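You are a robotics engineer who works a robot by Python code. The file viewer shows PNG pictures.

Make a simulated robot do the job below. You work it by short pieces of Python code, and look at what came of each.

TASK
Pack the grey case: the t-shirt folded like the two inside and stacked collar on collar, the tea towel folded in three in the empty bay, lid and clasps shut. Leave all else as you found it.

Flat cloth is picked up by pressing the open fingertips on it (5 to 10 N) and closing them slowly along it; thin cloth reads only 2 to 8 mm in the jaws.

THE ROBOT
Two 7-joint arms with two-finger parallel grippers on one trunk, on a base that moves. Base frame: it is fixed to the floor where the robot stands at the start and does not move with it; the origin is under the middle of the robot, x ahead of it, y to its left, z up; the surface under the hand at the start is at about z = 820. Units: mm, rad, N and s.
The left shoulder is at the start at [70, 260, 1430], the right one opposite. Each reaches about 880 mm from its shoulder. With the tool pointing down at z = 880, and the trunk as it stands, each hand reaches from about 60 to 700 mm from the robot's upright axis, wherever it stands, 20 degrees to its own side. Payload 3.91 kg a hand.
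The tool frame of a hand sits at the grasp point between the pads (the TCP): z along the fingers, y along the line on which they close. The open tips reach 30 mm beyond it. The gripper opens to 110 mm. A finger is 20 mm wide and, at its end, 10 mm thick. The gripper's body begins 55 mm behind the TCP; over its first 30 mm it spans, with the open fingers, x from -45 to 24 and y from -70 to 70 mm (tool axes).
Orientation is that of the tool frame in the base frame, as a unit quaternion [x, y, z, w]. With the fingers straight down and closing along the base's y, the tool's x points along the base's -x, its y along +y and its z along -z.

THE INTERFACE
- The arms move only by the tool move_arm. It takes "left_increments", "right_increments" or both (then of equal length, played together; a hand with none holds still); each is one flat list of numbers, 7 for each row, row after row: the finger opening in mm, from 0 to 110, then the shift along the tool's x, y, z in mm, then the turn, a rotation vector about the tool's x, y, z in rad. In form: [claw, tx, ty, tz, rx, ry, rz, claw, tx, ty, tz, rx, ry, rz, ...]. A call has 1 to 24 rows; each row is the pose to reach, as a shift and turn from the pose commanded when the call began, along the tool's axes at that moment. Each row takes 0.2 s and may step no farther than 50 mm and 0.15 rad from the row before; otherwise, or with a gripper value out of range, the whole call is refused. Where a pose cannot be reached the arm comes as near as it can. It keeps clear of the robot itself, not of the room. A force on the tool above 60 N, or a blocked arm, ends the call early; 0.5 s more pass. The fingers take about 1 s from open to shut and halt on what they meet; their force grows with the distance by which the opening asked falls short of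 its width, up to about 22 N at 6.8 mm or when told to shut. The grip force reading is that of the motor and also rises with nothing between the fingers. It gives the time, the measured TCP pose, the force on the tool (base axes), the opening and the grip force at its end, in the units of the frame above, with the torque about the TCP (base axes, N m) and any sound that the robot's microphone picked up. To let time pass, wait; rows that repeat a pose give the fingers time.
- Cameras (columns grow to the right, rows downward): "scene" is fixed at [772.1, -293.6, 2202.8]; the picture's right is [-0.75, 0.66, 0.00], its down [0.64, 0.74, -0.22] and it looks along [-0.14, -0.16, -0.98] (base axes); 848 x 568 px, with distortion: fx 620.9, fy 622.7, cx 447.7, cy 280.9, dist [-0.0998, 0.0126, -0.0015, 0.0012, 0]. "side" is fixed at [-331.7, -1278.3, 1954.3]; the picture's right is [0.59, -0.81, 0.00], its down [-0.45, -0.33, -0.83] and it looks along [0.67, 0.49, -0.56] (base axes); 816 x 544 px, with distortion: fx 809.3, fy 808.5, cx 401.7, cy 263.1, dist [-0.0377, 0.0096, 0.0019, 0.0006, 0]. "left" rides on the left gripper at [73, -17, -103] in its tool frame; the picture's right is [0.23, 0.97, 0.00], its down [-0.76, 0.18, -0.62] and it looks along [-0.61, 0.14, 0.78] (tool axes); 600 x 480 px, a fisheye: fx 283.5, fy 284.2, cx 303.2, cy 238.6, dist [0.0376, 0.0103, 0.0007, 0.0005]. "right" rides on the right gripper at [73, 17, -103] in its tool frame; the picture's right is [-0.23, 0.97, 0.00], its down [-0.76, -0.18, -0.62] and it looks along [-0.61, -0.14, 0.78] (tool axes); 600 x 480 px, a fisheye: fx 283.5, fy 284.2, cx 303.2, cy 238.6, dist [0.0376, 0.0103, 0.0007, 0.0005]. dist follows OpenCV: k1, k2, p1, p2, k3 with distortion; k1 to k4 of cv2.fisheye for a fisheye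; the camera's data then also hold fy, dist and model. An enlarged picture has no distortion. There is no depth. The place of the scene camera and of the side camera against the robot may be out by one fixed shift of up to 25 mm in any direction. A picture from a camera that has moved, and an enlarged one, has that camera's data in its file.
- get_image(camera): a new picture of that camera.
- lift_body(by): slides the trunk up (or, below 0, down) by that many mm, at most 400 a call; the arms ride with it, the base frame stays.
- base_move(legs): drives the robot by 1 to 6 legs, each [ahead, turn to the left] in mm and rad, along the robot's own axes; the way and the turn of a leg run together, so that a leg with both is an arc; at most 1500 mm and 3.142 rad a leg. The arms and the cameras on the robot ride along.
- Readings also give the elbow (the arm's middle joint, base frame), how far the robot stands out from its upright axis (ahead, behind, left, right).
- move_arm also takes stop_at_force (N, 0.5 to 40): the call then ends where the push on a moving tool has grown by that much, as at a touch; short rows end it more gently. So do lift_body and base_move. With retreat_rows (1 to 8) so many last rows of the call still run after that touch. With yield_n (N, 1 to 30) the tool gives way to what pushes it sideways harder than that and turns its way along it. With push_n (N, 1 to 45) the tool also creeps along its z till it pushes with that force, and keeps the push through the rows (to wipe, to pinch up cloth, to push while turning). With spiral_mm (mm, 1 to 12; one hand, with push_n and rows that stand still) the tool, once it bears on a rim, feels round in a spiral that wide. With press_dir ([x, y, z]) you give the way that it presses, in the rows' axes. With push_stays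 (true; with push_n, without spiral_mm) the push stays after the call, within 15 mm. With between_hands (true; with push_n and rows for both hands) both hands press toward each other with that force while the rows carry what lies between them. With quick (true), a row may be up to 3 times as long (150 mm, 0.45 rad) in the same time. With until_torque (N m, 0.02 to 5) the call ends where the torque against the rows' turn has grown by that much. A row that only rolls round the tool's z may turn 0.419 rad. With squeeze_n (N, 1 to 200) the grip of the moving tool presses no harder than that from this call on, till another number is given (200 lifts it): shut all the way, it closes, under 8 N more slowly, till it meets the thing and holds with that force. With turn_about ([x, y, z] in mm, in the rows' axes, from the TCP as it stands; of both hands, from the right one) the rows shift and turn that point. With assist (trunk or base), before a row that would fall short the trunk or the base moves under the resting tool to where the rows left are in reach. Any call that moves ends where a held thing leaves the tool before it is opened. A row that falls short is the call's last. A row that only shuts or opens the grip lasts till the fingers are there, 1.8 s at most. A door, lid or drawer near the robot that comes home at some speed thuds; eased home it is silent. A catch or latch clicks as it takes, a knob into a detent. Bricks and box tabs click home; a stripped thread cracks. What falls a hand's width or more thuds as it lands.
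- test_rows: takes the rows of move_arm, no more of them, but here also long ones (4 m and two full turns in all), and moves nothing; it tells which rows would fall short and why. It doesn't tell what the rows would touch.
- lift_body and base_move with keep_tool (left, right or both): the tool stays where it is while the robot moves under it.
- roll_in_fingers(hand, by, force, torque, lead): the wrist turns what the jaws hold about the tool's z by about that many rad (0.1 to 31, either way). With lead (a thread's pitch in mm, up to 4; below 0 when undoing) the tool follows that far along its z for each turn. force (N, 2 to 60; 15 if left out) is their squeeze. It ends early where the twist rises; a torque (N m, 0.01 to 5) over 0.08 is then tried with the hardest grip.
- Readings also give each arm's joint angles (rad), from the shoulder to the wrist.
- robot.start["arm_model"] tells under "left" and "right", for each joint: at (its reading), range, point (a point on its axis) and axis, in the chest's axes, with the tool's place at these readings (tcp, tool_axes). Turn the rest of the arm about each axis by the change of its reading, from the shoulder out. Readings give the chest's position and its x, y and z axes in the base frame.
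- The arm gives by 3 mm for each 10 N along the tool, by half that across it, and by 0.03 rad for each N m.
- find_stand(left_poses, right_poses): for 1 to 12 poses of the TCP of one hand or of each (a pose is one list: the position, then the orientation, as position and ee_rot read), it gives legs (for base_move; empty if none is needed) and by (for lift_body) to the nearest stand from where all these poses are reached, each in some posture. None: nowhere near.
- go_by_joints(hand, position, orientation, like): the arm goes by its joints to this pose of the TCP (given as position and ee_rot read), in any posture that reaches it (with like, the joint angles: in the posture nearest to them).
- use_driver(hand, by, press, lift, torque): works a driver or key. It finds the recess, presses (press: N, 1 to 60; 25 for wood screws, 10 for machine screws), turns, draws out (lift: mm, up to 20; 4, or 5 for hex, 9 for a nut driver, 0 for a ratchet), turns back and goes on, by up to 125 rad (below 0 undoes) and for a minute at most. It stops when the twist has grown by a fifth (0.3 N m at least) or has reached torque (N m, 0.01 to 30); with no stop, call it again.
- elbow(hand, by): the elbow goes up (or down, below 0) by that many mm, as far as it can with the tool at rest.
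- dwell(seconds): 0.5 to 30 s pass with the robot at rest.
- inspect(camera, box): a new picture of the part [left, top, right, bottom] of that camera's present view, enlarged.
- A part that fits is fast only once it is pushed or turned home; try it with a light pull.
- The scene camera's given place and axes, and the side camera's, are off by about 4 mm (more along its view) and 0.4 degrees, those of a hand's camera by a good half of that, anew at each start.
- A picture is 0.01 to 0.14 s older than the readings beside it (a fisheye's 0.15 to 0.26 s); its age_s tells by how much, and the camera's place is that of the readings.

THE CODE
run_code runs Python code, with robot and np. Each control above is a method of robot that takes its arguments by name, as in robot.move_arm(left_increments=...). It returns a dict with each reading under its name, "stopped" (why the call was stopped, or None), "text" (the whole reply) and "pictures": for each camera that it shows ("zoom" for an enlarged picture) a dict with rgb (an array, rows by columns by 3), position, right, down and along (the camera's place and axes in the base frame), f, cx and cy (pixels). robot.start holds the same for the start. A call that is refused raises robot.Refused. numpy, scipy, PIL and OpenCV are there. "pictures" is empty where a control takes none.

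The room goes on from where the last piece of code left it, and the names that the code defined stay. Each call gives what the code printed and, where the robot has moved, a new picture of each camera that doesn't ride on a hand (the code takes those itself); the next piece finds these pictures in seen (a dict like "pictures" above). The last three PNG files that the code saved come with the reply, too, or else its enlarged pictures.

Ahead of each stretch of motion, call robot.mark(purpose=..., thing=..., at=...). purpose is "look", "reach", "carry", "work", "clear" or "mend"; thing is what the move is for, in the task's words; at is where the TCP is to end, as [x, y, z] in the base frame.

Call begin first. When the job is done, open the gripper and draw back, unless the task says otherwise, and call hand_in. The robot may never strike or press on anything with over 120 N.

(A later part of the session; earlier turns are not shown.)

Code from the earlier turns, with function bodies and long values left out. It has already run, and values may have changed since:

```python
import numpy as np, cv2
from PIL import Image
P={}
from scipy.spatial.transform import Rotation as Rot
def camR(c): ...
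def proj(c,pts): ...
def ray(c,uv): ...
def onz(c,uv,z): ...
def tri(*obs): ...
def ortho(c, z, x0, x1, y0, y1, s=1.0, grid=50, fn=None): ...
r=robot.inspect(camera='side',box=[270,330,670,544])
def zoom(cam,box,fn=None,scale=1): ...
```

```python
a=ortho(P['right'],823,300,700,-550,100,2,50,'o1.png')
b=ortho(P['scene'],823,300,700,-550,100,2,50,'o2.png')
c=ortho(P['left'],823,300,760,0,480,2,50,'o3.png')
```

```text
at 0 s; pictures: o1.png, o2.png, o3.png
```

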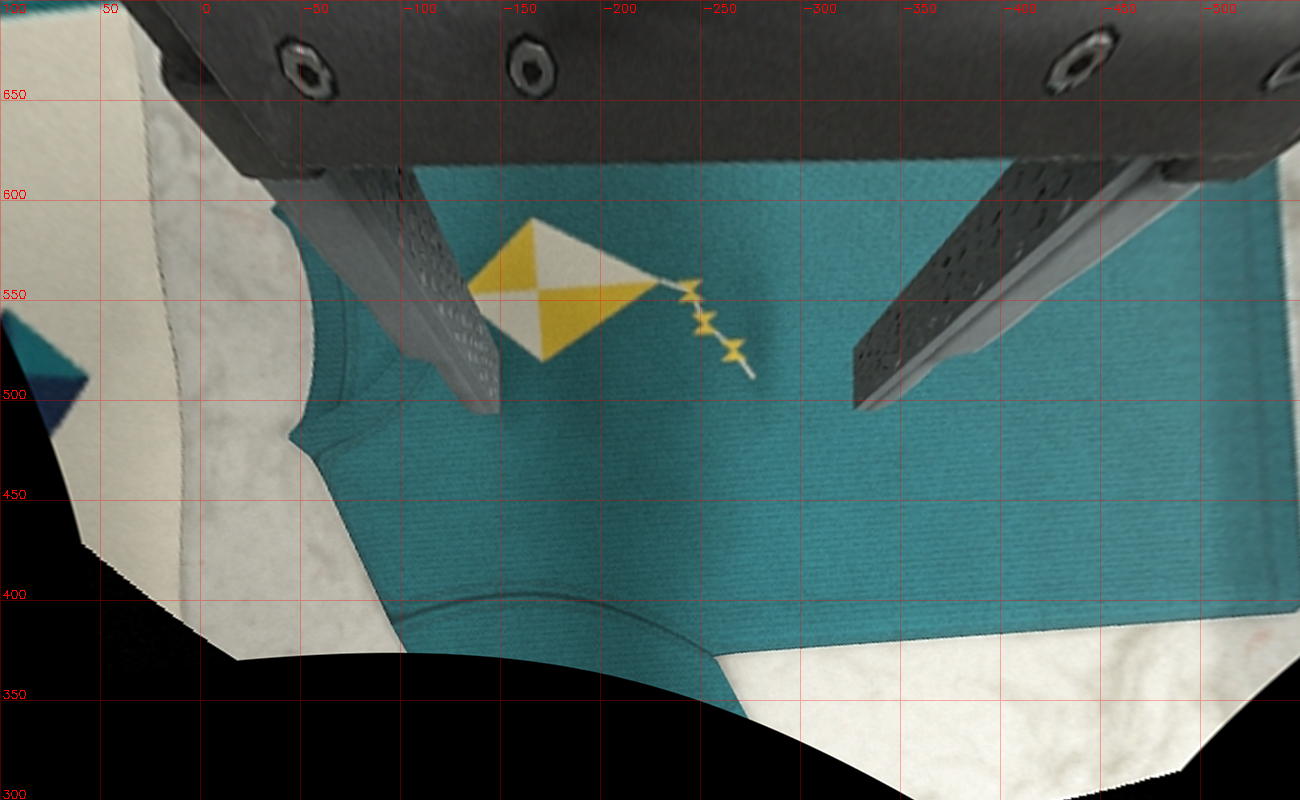

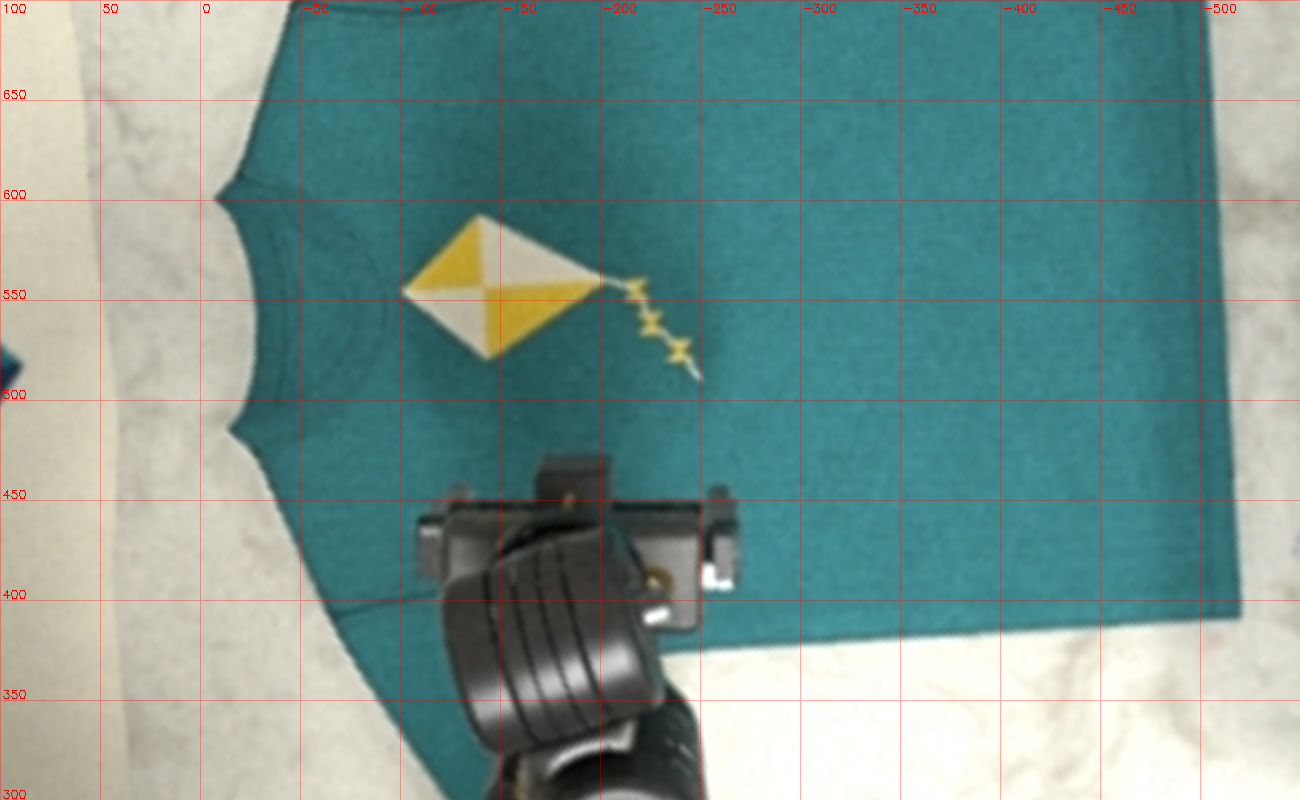

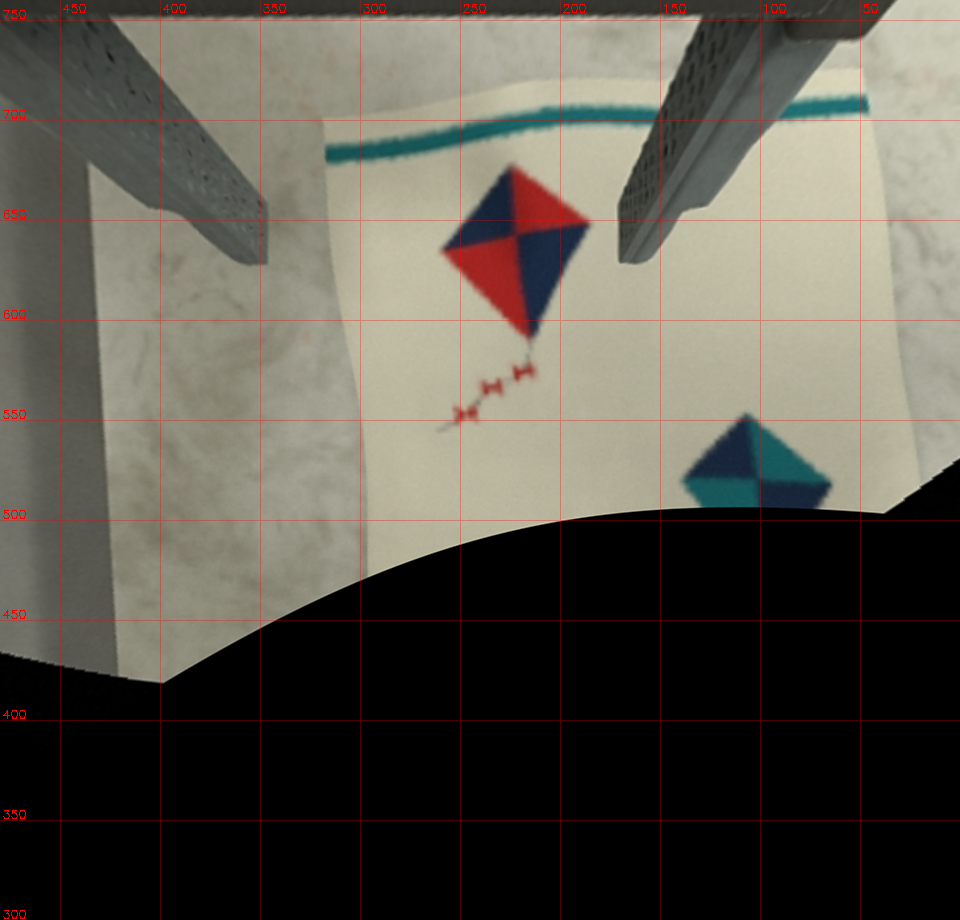

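```python
SH={'scene':np.array([0,-26.5,0.]),'side':np.array([0,-20,0.])}
def fix(c,name):
    c=dict(c); c['position']=np.array(c['position'],float)+SH[name]; return c
def st(): 
    return robot.get_image(camera='scene')
r=robot.get_image(camera='scene'); print(r['text'])
def tipcorners(p,q,w):
    R=Rot.from_quat(q).as_matrix(); out=[]
    for sy in (-1,1):
        for sx in (-1,1):
            for d in (0,10):
                out.append(np.array(p)+R@np.array([sx*10,sy*(w/2+d),30]))
    return np.array(out)
S0=robot.start
zs=zoom('side',[165,290,275,375]); 
im=zs['rgb'].copy()
for uv in proj(fix(zs,'side'),tipcorners(S0['right_position'],S0['right_ee_rot'],110)): cv2.circle(im,tuple(np.round(uv).astype(int)),2,(255,0,0),-1)
for uv in proj(fix(zs,'side'),[[555.5,-168.5,823],[511,-277.5,823],[591.5,-166.5,823],[519.5,-171,823],[560,-229,823]]): cv2.circle(im,tuple(np.round(uv).astype(int)),2,(255,0,255),-1)
Image.fromarray(im).resize((im.shape[1]*3//2,im.shape[0]*3//2)).save('z1.png')
zs=zoom('side',[70,190,180,290]); 
im=zs['rgb'].copy()
for uv in proj(fix(zs,'side'),tipcorners(S0['left_position'],S0['left_ee_rot'],110)): cv2.circle(im,tuple(np.round(uv).astype(int)),2,(255,0,0),-1)
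for uv in proj(fix(zs,'side'),[[642,221.5,823],[590,214,823],[635,259.5,823],[678,224,823]]): cv2.circle(im,tuple(np.round(uv).astype(int)),2,(255,0,255),-1)
Image.fromarray(im).resize((im.shape[1]*3//2,im.shape[0]*3//2)).save('z2.png')
zs=zoom('scene',[530,300,660,420]); 
im=zs['rgb'].copy()
for uv in proj(fix(zs,'scene'),tipcorners(S0['right_position'],S0['right_ee_rot'],110)): cv2.circle(im,tuple(np.round(uv).astype(int)),2,(255,0,0),-1)
for uv in proj(fix(zs,'scene'),[[555.5,-168.5,823],[511,-277.5,823],[591.5,-166.5,823],[519.5,-171,823],[560,-229,823]]): cv2.circle(im,tuple(np.round(uv).astype(int)),2,(255,0,255),-1)
Image.fromarray(im).resize((im.shape[1]*3//2,im.shape[0]*3//2)).save('z3.png')
```

```text
taken
at 0 s; pictures: z1.png, z2.png, z3.png
```

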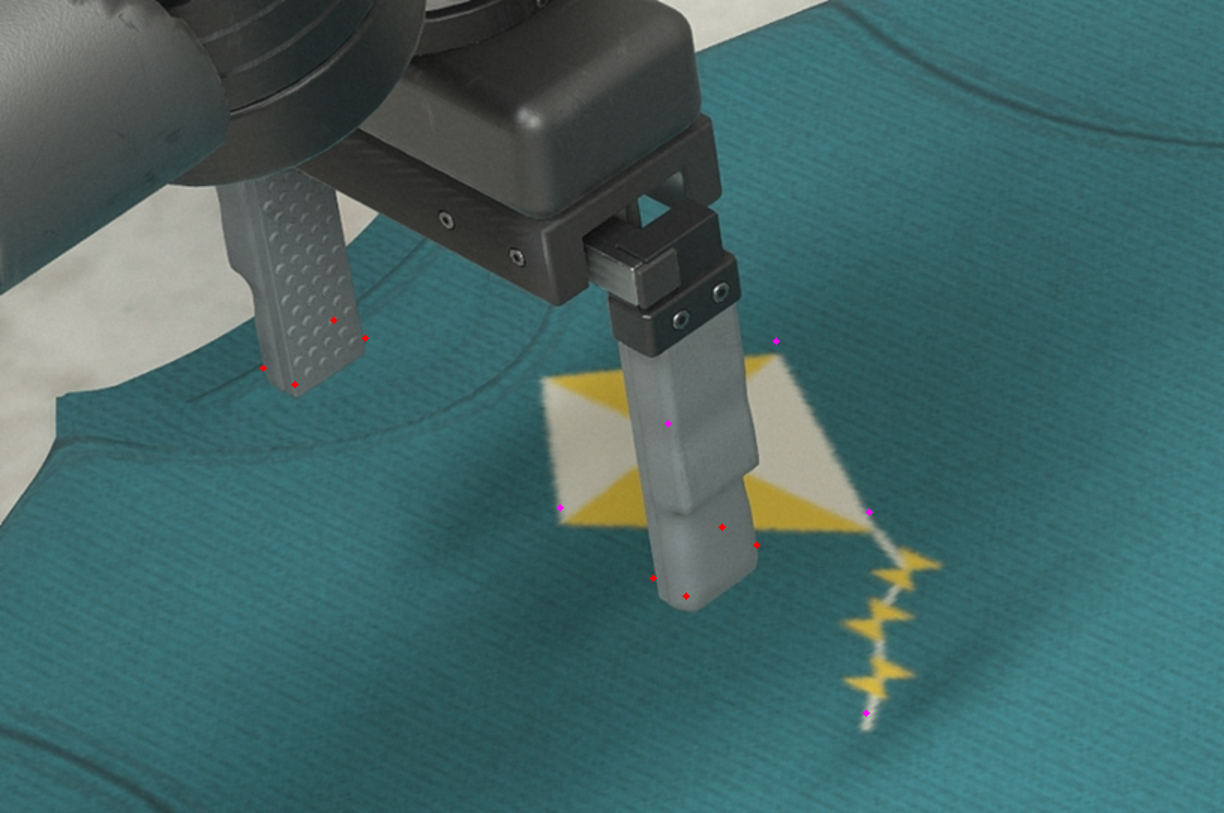

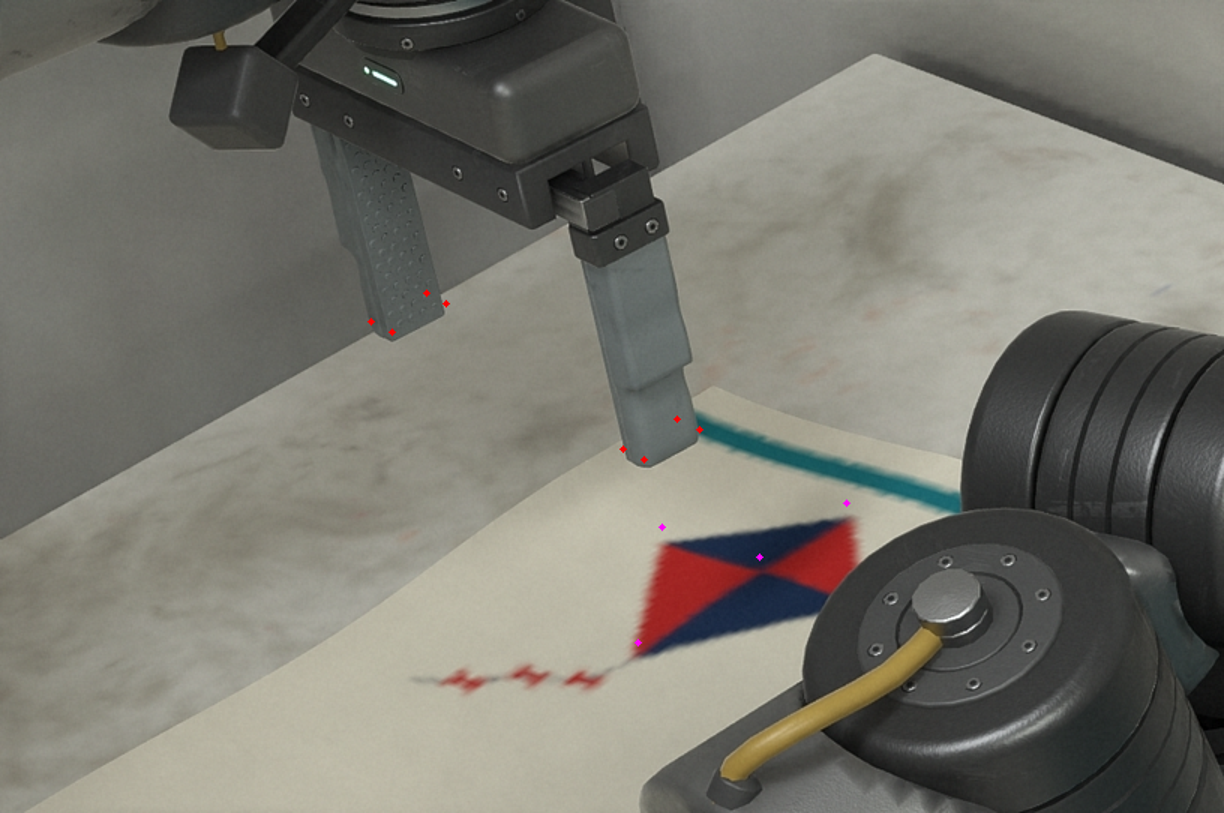

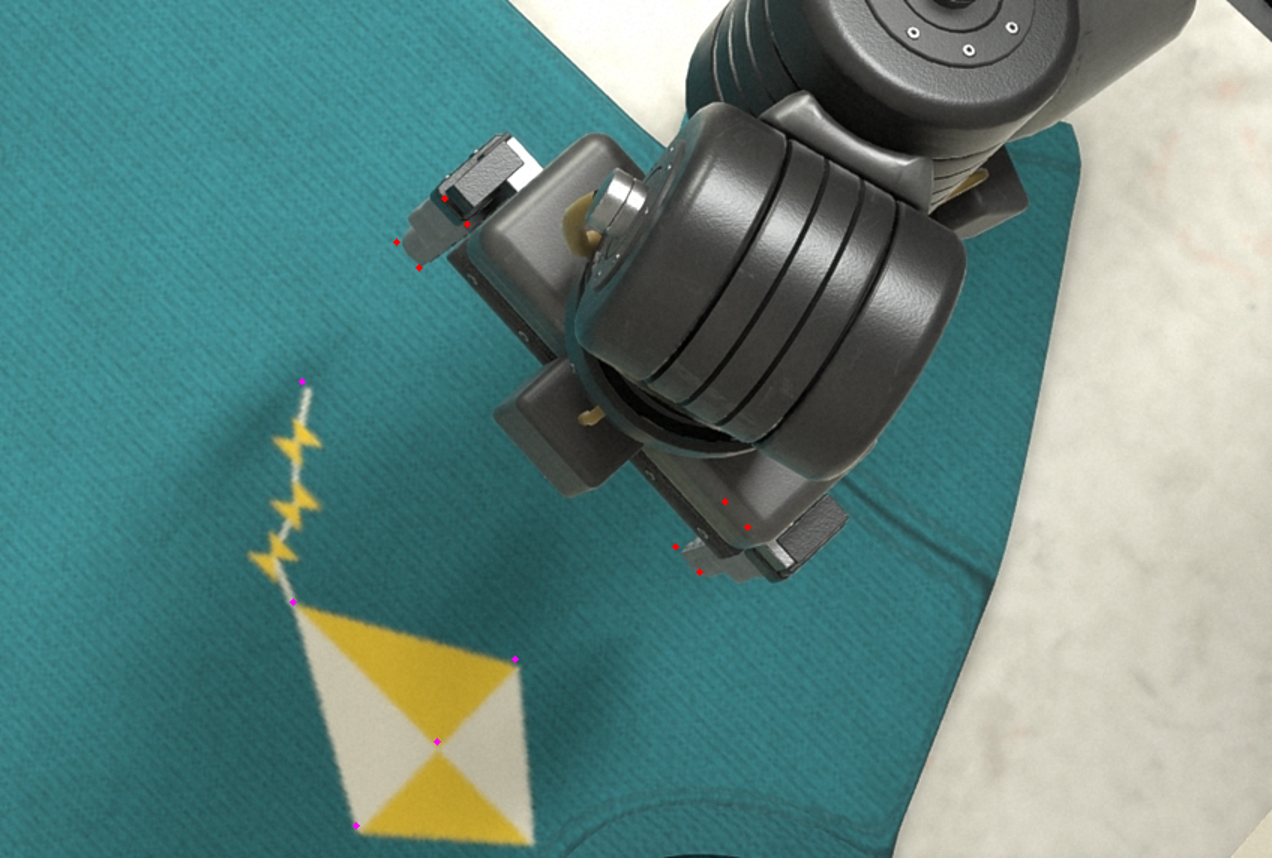

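```python
SH={'scene':np.array([-0.7,-27,0.5]),'side':np.array([1.4,-19,2.5])}
def Z(cam,box,fn=None,scale=1.5):
    z=zoom(cam,box); z=dict(z)
    if cam in SH: z=fix(z,cam)
    if scale!=1:
        h,w=z['rgb'].shape[:2]
        z['rgb']=np.array(Image.fromarray(z['rgb']).resize((int(w*scale),int(h*scale)),Image.LANCZOS))
        z['f']*=scale; z['cx']=(z['cx']+.5)*scale-.5; z['cy']=(z['cy']+.5)*scale-.5
    if fn: Image.fromarray(z['rgb']).save(fn)
    return z
A=Z('scene',[160,20,550,300],'z1.png',2)
B=Z('side',[270,150,730,544],'z2.png',2)
C=Z('scene',[600,60,848,400],'z3.png',1.5)
```

```text
at 0 s; pictures: z1.png, z2.png, z3.png
```

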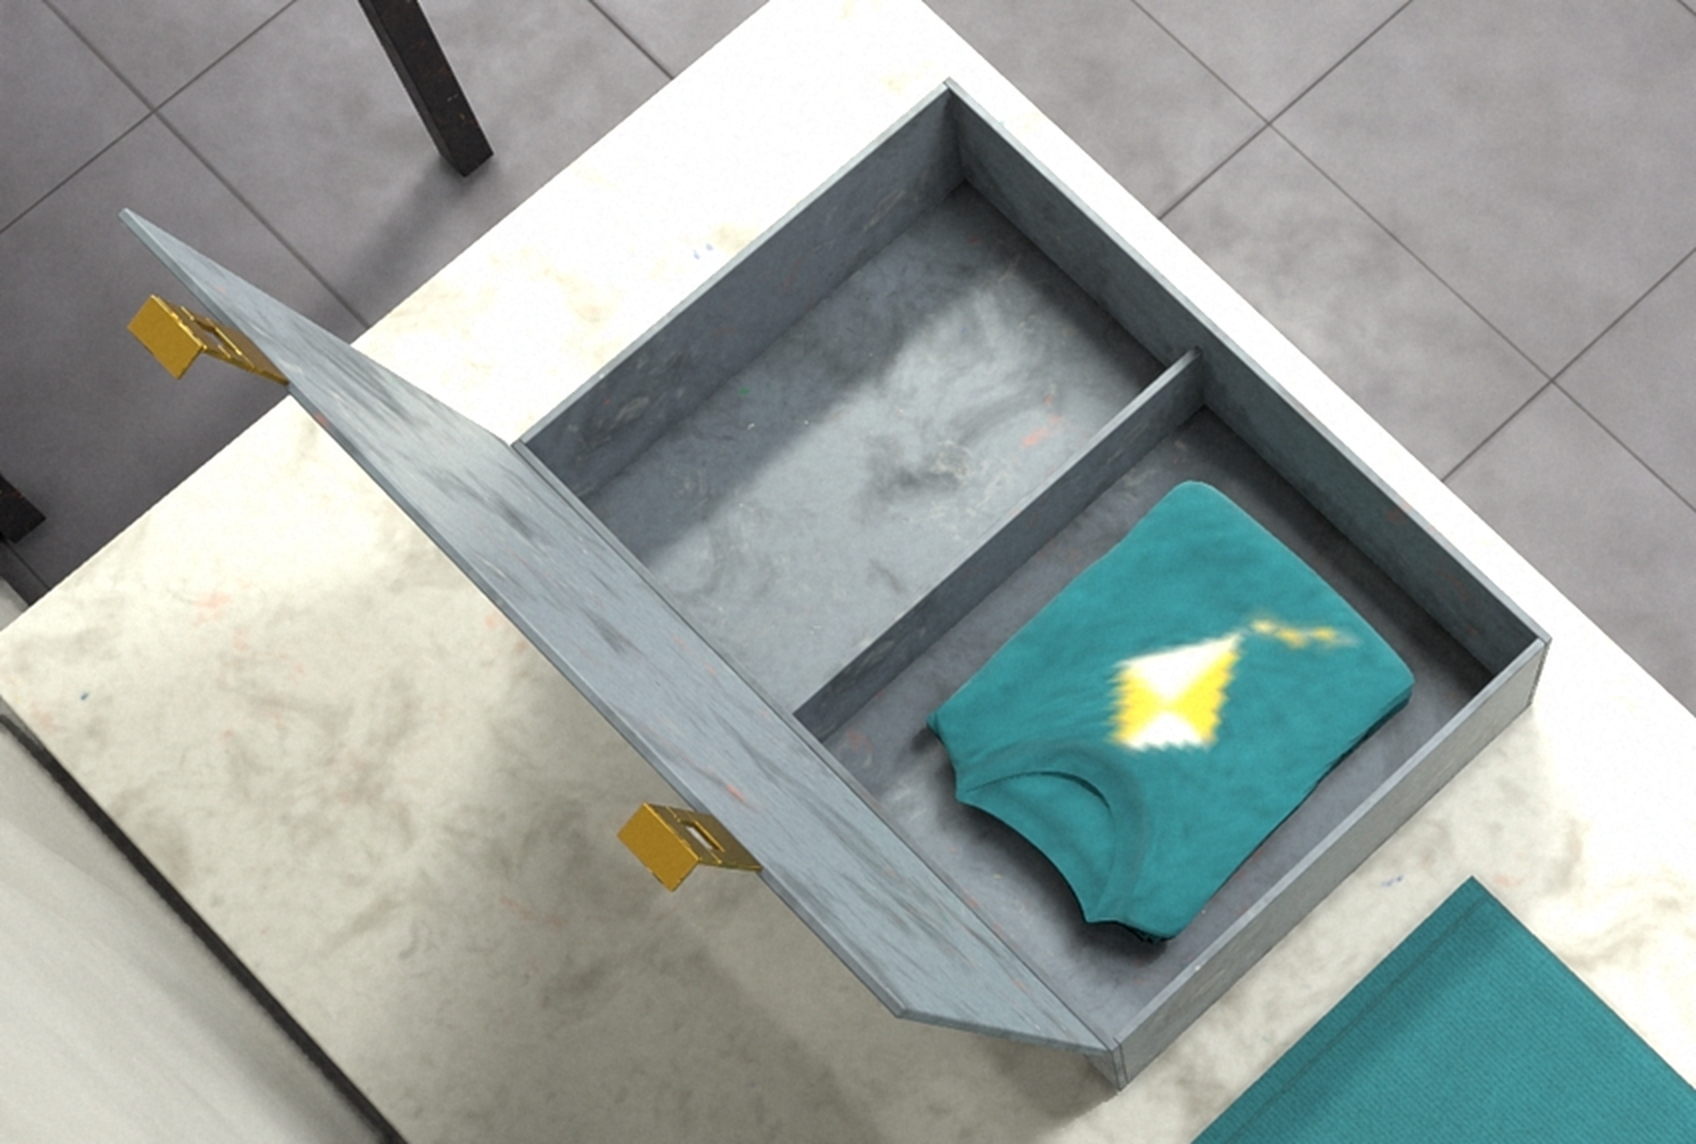

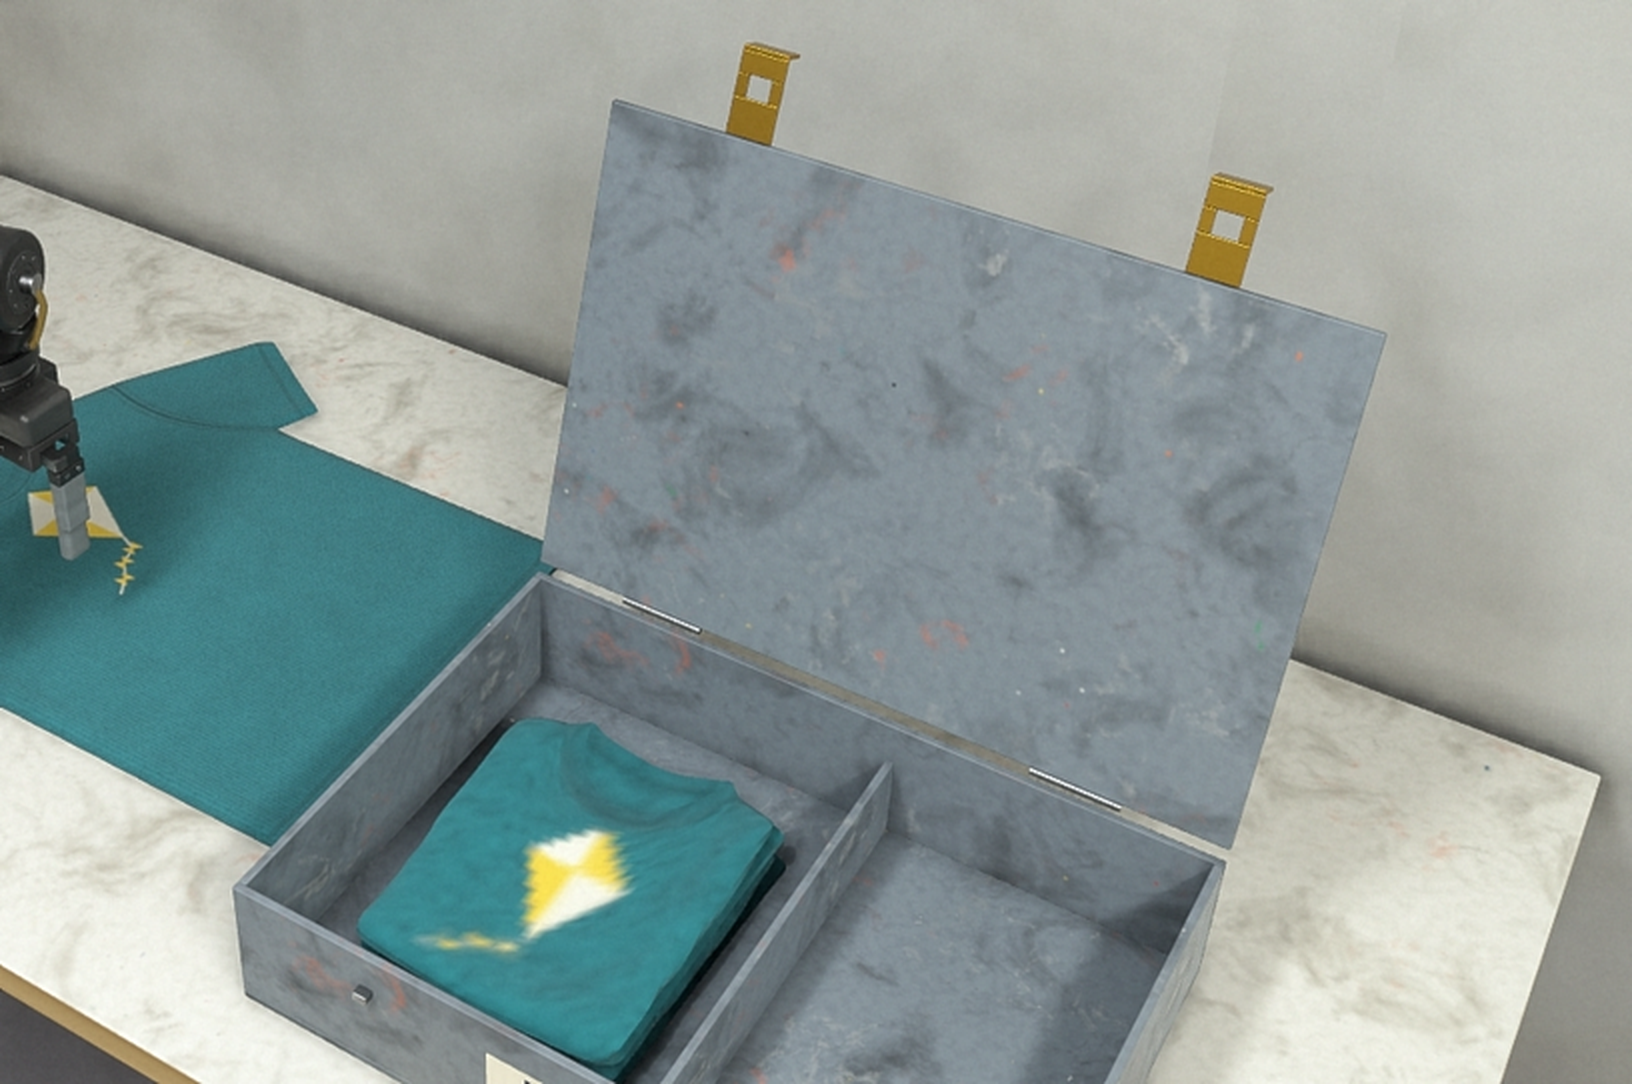

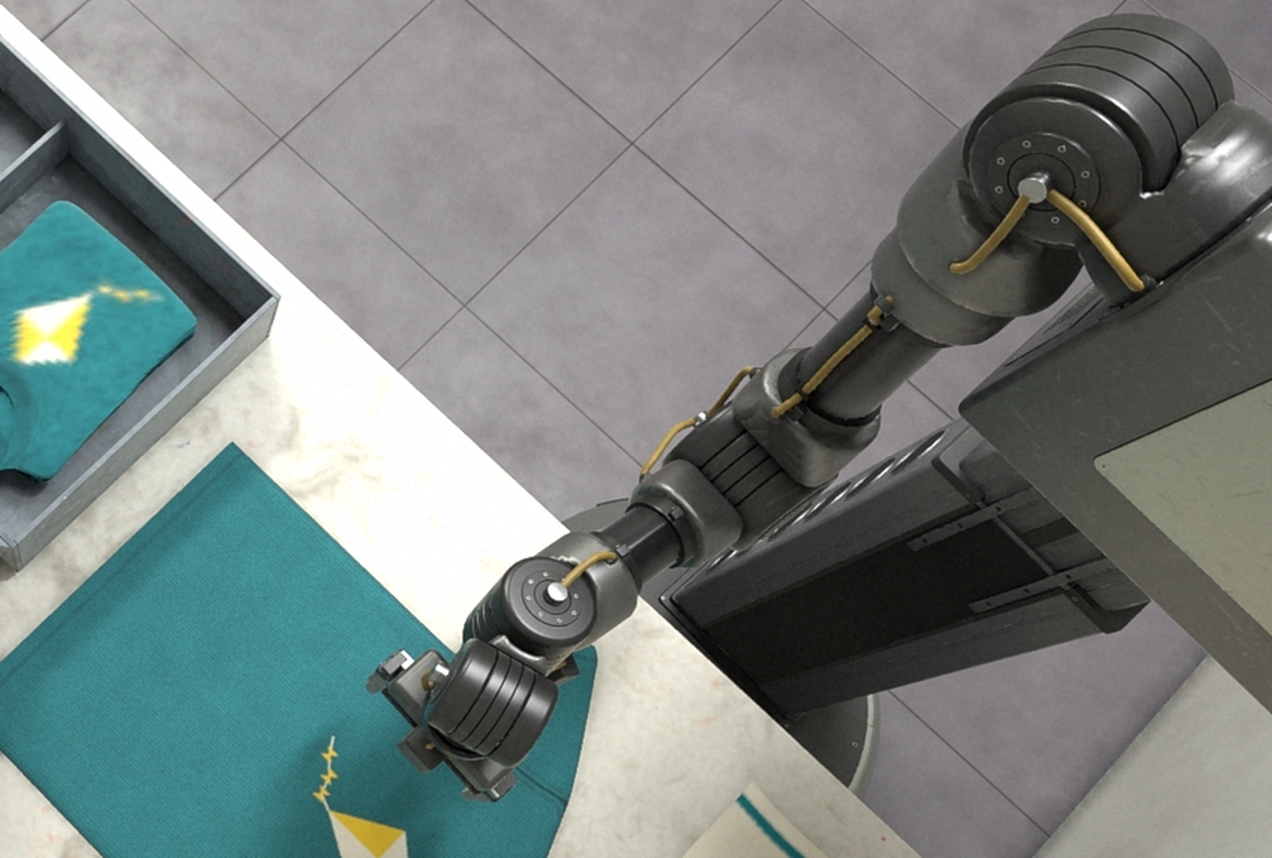

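```python
pairs={
'rim front-left outer':((1551,640),(233,888)),
'bottom front-left':((1531,705),(246,995)),
'rim back-left outer':((1120,1047),(541,571)),
'rim back-right outer':((513,444),(1226,862)),
'lid top-left (inner)':((905,1012),(613,104)),
'lid top-right (inner)':((126,208),(1386,336)),
'pile collar tip L':((1087,921),(590,724)),
'pile collar tip R':((957,797),(732,783)),
'pile kite centre':((1168,704),(578,869)),
'pile kite bottom':((1238,635),(527,937)),
'pile tail end':((1356,641),(414,941)),
'pile corner near-left':((1413,688),(360,922)),
'pile shoulder R':((927,721),(785,836)),
'clasp L tip (left)':((698,858),(744,46)),
'clasp L tip (right)':((645,803),(789,59)),
'clasp L lip (right)':((617,835),(799,55)),
'clasp R tip (left)':((203,344),(1213,177)),
'clasp R tip (right)':((155,295),(1267,192)),
'clasp R lip (right)':((128,326),(1273,187)),
'table far right':((-9,636),(1601,776)),
}
T={}
for k,(a,b) in pairs.items():
    T[k]=tri((A,a),(B,b)); print(k,T[k])
zr=T['rim front-left outer'][0][2]
print('rim front-right',onz(A,(948,78),zr), 'inner floor FR', onz(A,(964,182),826),'divider floor front',onz(A,(1204,407),826))
for z in (880,890,900): print('divider top',z,onz(A,(1196,351),z), onz(B,(889,763),z))
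print('floor back-left',onz(B,(543,678),826),'floor div back',onz(B,(886,832),826))
# column
for z in (200,300,400): print('col base',z,onz(C,(665,600),z),onz(C,(788,725),z))
for z in (1100,1200,1300): print('col top',z,onz(C,(935,462),z),onz(C,(1105,630),z), onz(C,(960,405),z))
```

```text
rim front-left outer (array([ 290.7, -605.9,  915. ]), [1.9, 1.9])
bottom front-left (array([ 290.9, -605.4,  815.1]), [2.3, 2.3])
rim back-left outer (array([ 627.5, -586.9,  921.6]), [4.6, 4.6])
rim back-right outer (array([  659.1, -1083.2,   919.1]), [4.3, 4.3])
lid top-left (inner) (array([ 719.1, -582.6, 1256.9]), [1.3, 1.3])
lid top-right (inner) (array([  747.4, -1079. ,  1258.8]), [3.8, 3.8])
pile collar tip L (array([ 583.4, -666.5,  853.6]), [0.6, 0.6])
pile collar tip R (array([ 593.3, -774.5,  853.3]), [2.6, 2.6])
pile kite centre (array([ 465.7, -736.5,  859.1]), [3.5, 3.5])
pile kite bottom (array([ 405.3, -742. ,  855.9]), [2.2, 2.2])
pile tail end (array([ 357.2, -691.3,  862.9]), [1.5, 1.5])
pile corner near-left (array([ 351. , -650.3,  857.7]), [3.1, 3.1])
pile shoulder R (array([ 576.8, -824.9,  848.3]), [4.0, 4.0])
clasp L tip (left) (array([ 743.4, -664.8, 1314.2]), [1.2, 1.2])
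clasp L tip (right) (array([ 745.3, -696. , 1313.7]), [1.7, 1.7])
clasp L lip (right) (array([ 761. , -694.4, 1309.5]), [1.4, 1.4])
clasp R tip (left) (array([ 760.6, -964.4, 1314.4]), [3.2, 3.2])
clasp R tip (right) (array([ 762.6, -995. , 1314.3]), [3.5, 3.5])
clasp R lip (right) (array([ 778.5, -993.8, 1309.7]), [3.0, 3.0])
table far right (array([  964.1, -1242.9,   833.2]), [7.5, 7.5])
rim front-right [  318.90055161 -1100.04462497   915.        ] inner floor FR [  326.76551724 -1090.72732519   826.        ] divider floor front [ 313.64840639 -875.80858063  826.        ]
divider top 880 [ 311.54590988 -884.49477678  880.        ] [ 650.03336437 -863.74979497  880.        ]
divider top 890 [ 315.02096535 -880.23349984  890.        ] [ 640.92922837 -867.77607845  890.        ]
divider top 900 [ 318.49602081 -875.97222291  900.        ] [ 631.82509237 -871.80236193  900.        ]
floor back-left [ 624.72890679 -596.25540946  826.        ] floor div back [ 641.69199555 -871.40429919  826.        ]
col base 200 [-76.7927584 -92.9720245 200.       ] [-78.62075177 134.7770816  200.        ]
col base 300 [ -34.45298111 -104.3346749   300.        ] [-36.18972538 112.04573425 300.        ]
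col base 400 [   7.88679618 -115.6973253   400.        ] [  6.24130102  89.31438689 400.        ]
col top 1100 [  70.06469081 -134.74013132 1100.        ] [  71.82362084   37.00269546 1100.        ] [  21.07914123 -152.98407338 1100.        ]
col top 1200 [ 133.63174502 -151.58594558 1200.        ] [ 135.2312506     4.59059581 1200.        ] [  89.08610749 -168.17630818 1200.        ]
col top 1300 [ 197.19879924 -168.43175983 1300.        ] [ 198.63888036  -27.82150385 1300.        ] [ 157.09307375 -183.36854299 1300.        ]
at 0 s; pictures: none, as the robot has not moved
```

```python
from scipy.optimize import least_squares
Sc=fix(P['scene'],'scene'); Sd=fix(P['side'],'side')
Zs1=Z('scene',[380,220,680,520],'z1.png',2); Zd1=Z('side',[100,230,420,470],'z2.png',2)
```

```text
at 0 s; pictures: z1.png, z2.png
```

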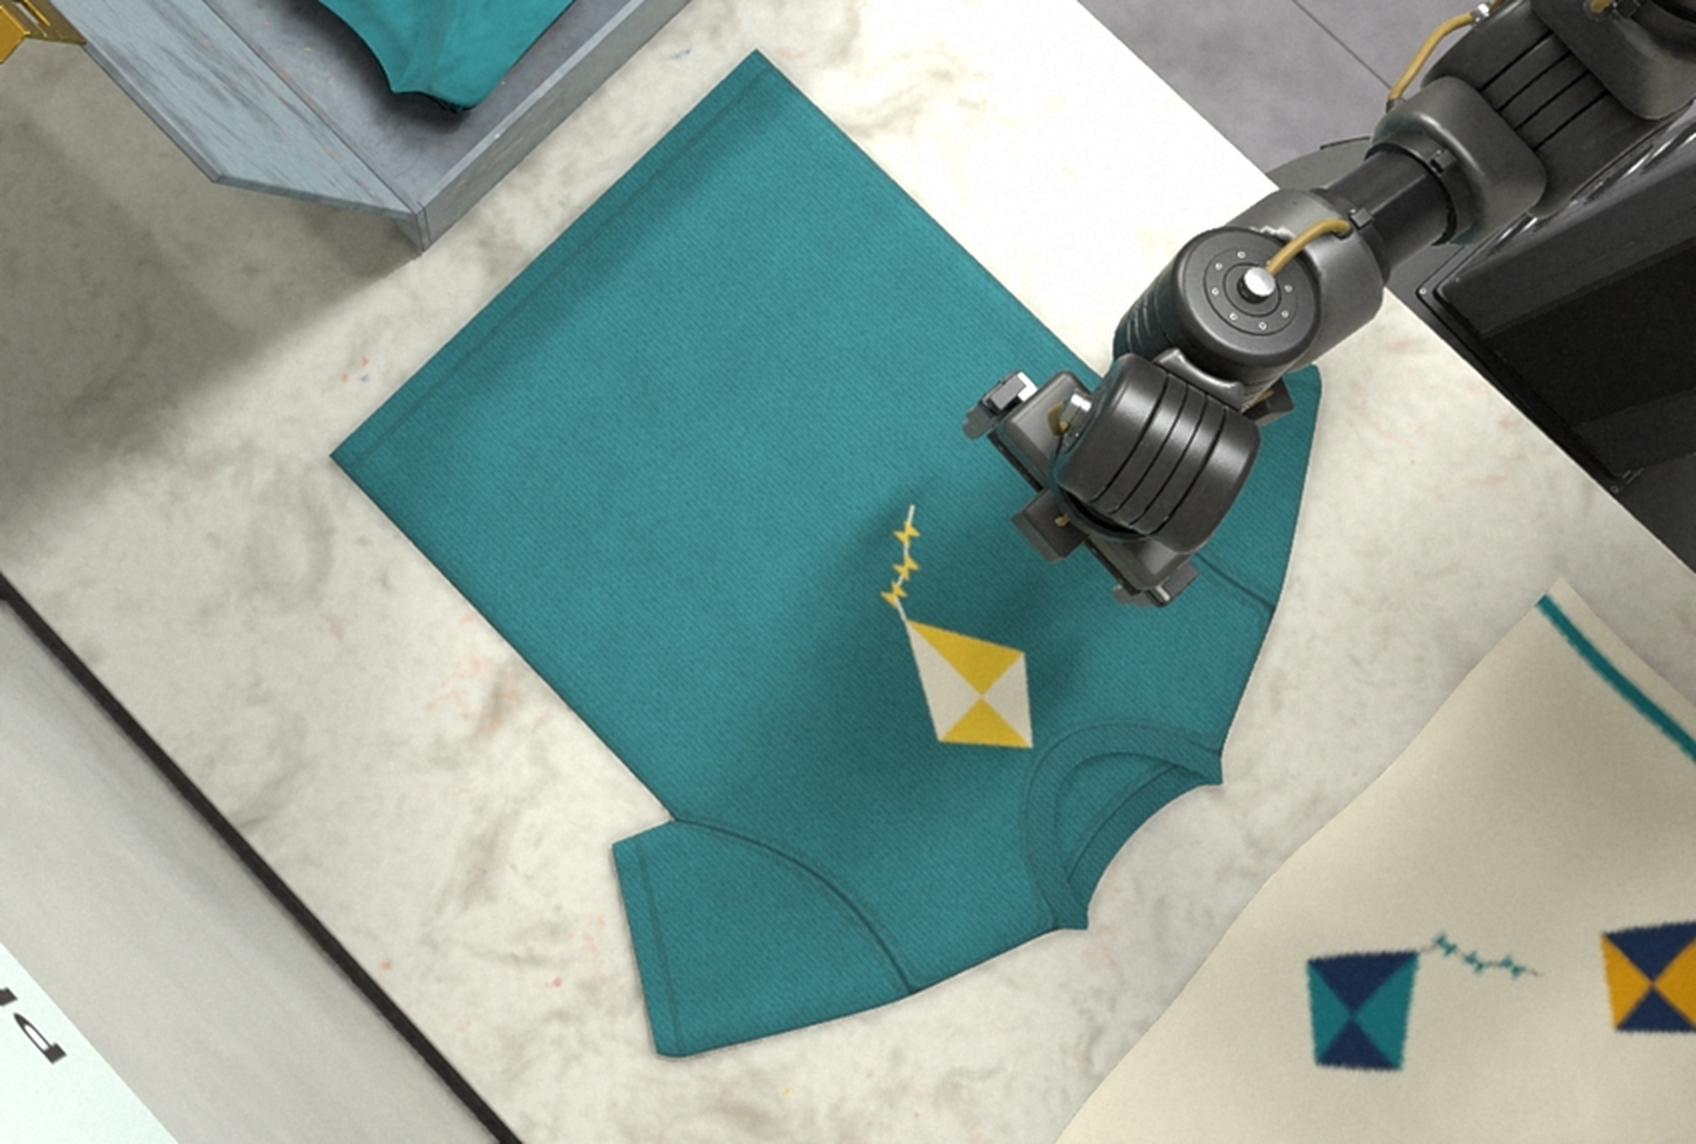

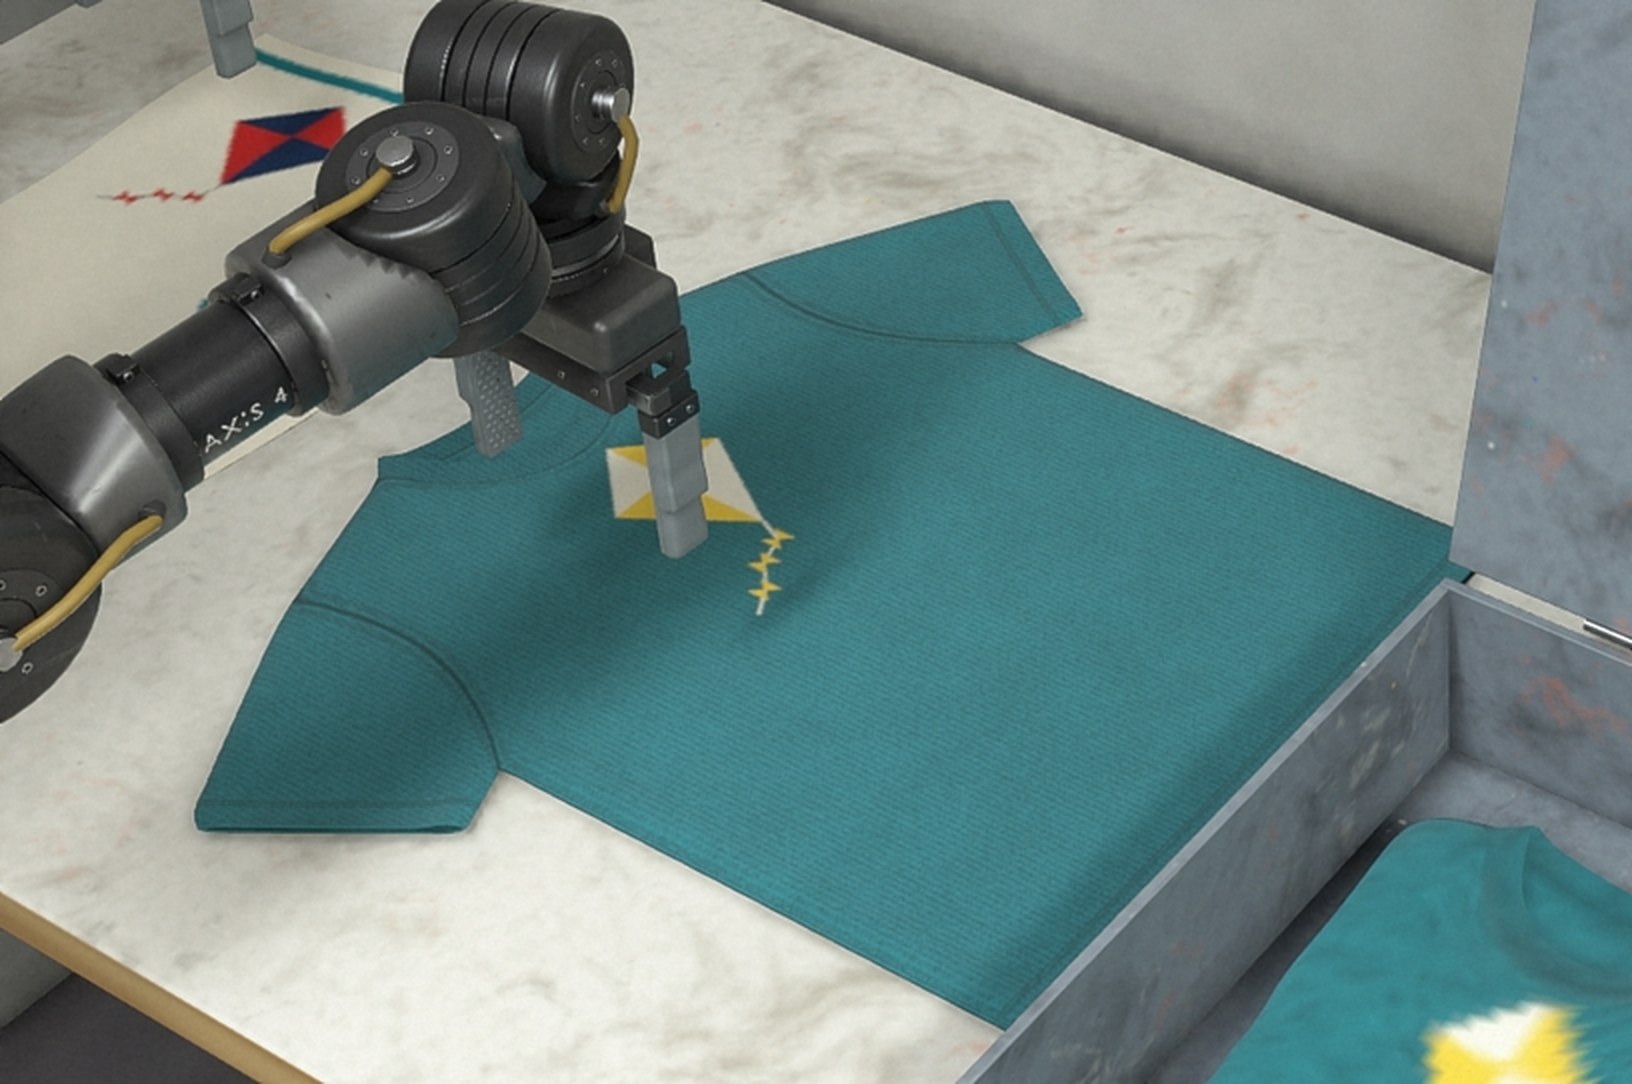

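```python
def rawify(c,name):
    c=dict(c); c['position']=c['position']-SH[name]; return c
A0,B0,Zs0,Zd0=rawify(A,'scene'),rawify(B,'side'),rawify(Zs1,'scene'),rawify(Zd1,'side')
def corr(c,v):
    c=dict(c); R=Rot.from_rotvec(v[3:6]).as_matrix()
    c['position']=np.array(c['position'],float)+v[:3]
    for k in ('right','down','along'): c[k]=R@np.array(c[k],float)
    return c
# points: list of (obs list, truth or None, truth sigma)
pts=[]
for k,(a,b) in pairs.items():
    if k in('table far right','pile corner near-left','pile shoulder R'): continue
    pts.append((k,[('scene',A0,a),('side',B0,b)],None,None))
pts.append(('tbl corner',[('scene',fix(P['scene'],'scene')|{'position':P['scene']['position']},(137,180)),('side',B0,(1601,776))],[0,0,820],[1e4,1e4,3]))
pts.append(('blue dot',[('scene',A0,(85,695)),('side',B0,(1487,768))],[0,0,820],[1e4,1e4,3]))
tp={'kite top':((1032,747),(607,448),[0,0,825],[1e4,1e4,3]),
'kite near':((1023,653),(615,517),[519.5,-171,824],[2,2,3]),
'kite far':((940,741),(718,438),[591.5,-166.5,824],[2,2,3]),
'kite bot':((908,620),(762,521),[560,-229,824],[2,2,3]),
'tail':((912,506),(759,614),[511,-277.5,824],[2,2,3]),
'collar near':((1221,784),(379,458),[482,-44,824],[3,3,3]),
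'armpit far':((676,820),(1017,344),[0,0,823],[1e4,1e4,3]),
'sleeve far low':((612,845),(1083,316),[0,0,823],[1e4,1e4,3]),
'sleeve far tip':((657,1053),(1007,200),[0,0,823],[1e4,1e4,3]),
'red dot':((557,982),(1122,230),[0,0,820],[1e4,1e4,3]),
'red dot2':((386,965),(1303,215),[0,0,820],[1e4,1e4,3]),
'yel dot':((785,1091),(858,203),[0,0,820],[1e4,1e4,3]),
'shoulder near':((1275,609),(292,600),[388,-96,823],[3,3,3]),
}
for k,(a,b,t,s) in tp.items(): pts.append((k,[('scene',Zs0,a),('side',Zd0,b)],t,s))
pts.append(('hem near',[('scene',Zs0,(756,49))],[394.5,-549,823],[4,4,2]))
pts.append(('teal top',[('scene',Zs0,(1316,1064))],[553.5,107,822],[2,2,2]))
pts.append(('teal right',[('scene',Zs0,(1308,959))],[517.5,64,822],[2,2,2]))
pts.append(('red bot',[('side',Zd0,(220,184))],[590,214,822],[2,2,2]))
pts.append(('red left',[('side',Zd0,(236,122))],[635,259.5,822],[2,2,2]))
pts.append(('armpit near',[('side',Zd0,(499,768))],[372,-257,823],[2,2,2]))
pts.append(('tipR',[('side',Zd0,(675,559))],[455.6,-291,902],[2,2,2]))
pts.append(('tipR2',[('side',Zd0,(488,457))],[455.6,-172,902],[2,2,2]))
pts.append(('tipL',[('side',Zd0,(226,79))],[587.6,185,902.3],[2,2,2]))
X0=[]
for k,obs,t,s in pts:
    if len(obs)==2: X0.append(tri(*[(fix(c,n),uv) for n,c,uv in obs])[0])
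    else: X0.append(np.array(t,float))
def res(v):
    V={'scene':v[:6],'side':v[6:12]}; X=v[12:].reshape(-1,3); r=[]
    for (k,obs,t,s),x in zip(pts,X):
        for n,c,uv in obs:
            cc=corr(c,V[n]); d=np.linalg.norm(x-cc['position'])
            r+=list((proj(cc,x)-uv)*d/c['f']/1.0)
        if t is not None: r+=list((x-t)/np.array(s))
    r+=list((v[:3]-v[6:9])/6)+list((v[:3]+v[6:9])/2/20)+list(v[3:6]/0.007)+list(v[9:12]/0.007)
    return np.array(r)
sol=least_squares(res,np.r_[SH['scene'],0,0,0,SH['side'],0,0,0,np.ravel(X0)],loss='soft_l1',x_scale='jac')
CV={'scene':sol.x[:6],'side':sol.x[6:12]}; print(CV, np.sqrt(np.mean(sol.fun**2)))
for (k,obs,t,s),x in zip(pts,sol.x[12:].reshape(-1,3)):
    print(k,x.round(1),[np.round((proj(corr(c,CV[n]),x)-uv)*np.linalg.norm(x-c['position'])/c['f'],1) for n,c,uv in obs])
def fix(c,name): return corr(c,CV[name]) if name in CV else dict(c)
A,B,Zs1,Zd1=fix(A0,'scene'),fix(B0,'side'),fix(Zs0,'scene'),fix(Zd0,'side')
```

```text
{'scene': array([ 2.78746694e+00, -1.91064780e+01,  3.62067683e+00, -6.20166040e-03,
        1.55619058e-03,  4.81645009e-03]), 'side': array([ 3.05191117e+00, -1.64691797e+01,  6.31884610e-01,  7.57998318e-04,
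        3.44740053e-04, -9.46445090e-04])} 0.5583421326217856
rim front-left outer [ 291.2 -607.6  917.9] [array([0.1, 0. ]), array([0., 0.])]
bottom front-left [ 291.3 -607.4  818.7] [array([-0.2, -0. ]), array([-0.2, -0. ])]
rim back-left outer [ 628.8 -587.   922.2] [array([-2.8, -0.2]), array([-2.9,  0.1])]
rim back-right outer [  661.5 -1084.2   920. ] [array([-0.2, -0.1]), array([-0.2,  0.1])]
lid top-left (inner) [ 721.4 -581.7 1255.8] [array([-0.2, -0. ]), array([-0.2,  0. ])]
lid top-right (inner) [  751.2 -1079.5  1258.5] [array([-0.1, -0. ]), array([-0.1,  0. ])]
pile collar tip L [ 584.3 -667.3  854.9] [array([1.7, 0.1]), array([ 1.7, -0.1])]
pile collar tip R [ 594.5 -775.4  854.7] [array([0.1, 0. ]), array([ 0.1, -0. ])]
pile kite centre [ 466.6 -737.7  861.2] [array([-0.9, -0.1]), array([-0.9,  0.1])]
pile kite bottom [ 406.  -743.4  858.5] [array([0.5, 0.1]), array([ 0.4, -0. ])]
pile tail end [ 357.8 -692.8  865.7] [array([1. , 0.1]), array([ 0.9, -0. ])]
clasp L tip (left) [ 746.1 -664.  1313. ] [array([0.3, 0.1]), array([ 0.3, -0.1])]
clasp L tip (right) [ 748.1 -695.2 1312.5] [array([-0.1, -0. ]), array([-0.1,  0. ])]
clasp L lip (right) [ 763.9 -693.6 1308.2] [array([0.2, 0. ]), array([ 0.2, -0.1])]
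clasp R tip (left) [ 764.2 -964.4 1313.8] [array([-0.1, -0. ]), array([-0.1,  0.1])]
clasp R tip (right) [ 766.3 -995.1 1313.7] [array([-0.3, -0.1]), array([-0.3,  0.1])]
clasp R lip (right) [ 782.3 -994.  1309. ] [array([0.3, 0.1]), array([ 0.3, -0.1])]
tbl corner [  986.1 -1245.    819.7] [array([-0.6, -0.2]), array([-0.6,  0.2])]
blue dot [  946.9 -1179.4   821. ] [array([0.8, 0.3]), array([ 0.9, -0.2])]
kite top [ 554.  -128.5  824.4] [array([-0.3, -0.1]), array([-0.3, -0.1])]
kite near [ 520.3 -170.9  823.7] [array([ 0.3, -0.1]), array([0.1, 0. ])]
kite far [ 592.3 -166.2  823.6] [array([-0.5, -0.2]), array([-0.6, -0.1])]
kite bot [ 559.5 -229.6  823.7] [array([-0.8,  0.1]), array([-0.8, -0.1])]
tail [ 511.2 -277.1  823.6] [array([-0. , -0.1]), array([-0., -0.])]
collar near [484.2 -41.3 822.2] [array([ 0.1, -0.4]), array([ 0. , -0.2])]
armpit far [ 738.9 -233.1  822. ] [array([-0.5, -0.1]), array([-0.6, -0.1])]
sleeve far low [ 776.  -246.5  823.2] [array([-0.1,  0. ]), array([-0.1,  0. ])]
sleeve far tip [ 831.7 -143.7  822.9] [array([0.1, 0. ]), array([ 0.1, -0. ])]
red dot [ 849.9 -209.7  820.1] [array([-0.1, -0. ]), array([-0.1,  0. ])]
red dot2 [ 918.  -280.6  820.5] [array([0.2, 0.1]), array([0.2, 0.1])]
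yel dot [788.5 -78.9 818.8] [array([ 2.7, -0. ]), array([ 4.1, -0.1])]
shoulder near [389.6 -92.5 823. ] [array([ 0.1, -0.3]), array([0.1, 0. ])]
hem near [ 391.4 -549.9  823.2] [array([-0.1,  0.2])]
teal top [552.4 104.9 821.7] [array([0. , 0.4])]
teal right [515.5  61.5 821.8] [array([-0. ,  0.5])]
red bot [589.5 214.9 822.7] [array([0.2, 0.1])]
red left [634.9 259.4 821.7] [array([-0. , -0.1])]
armpit near [ 371.  -256.6  822.8] [array([ 0.2, -0.1])]
tipR [ 456.7 -291.6  902.2] [array([-0.2,  0.1])]
tipR2 [ 455.7 -171.2  903. ] [array([0.1, 0.3])]
tipL [588.5 185.  903.2] [array([-0.1,  0.3])]
at 0 s; pictures: none, as the robot has not moved
```

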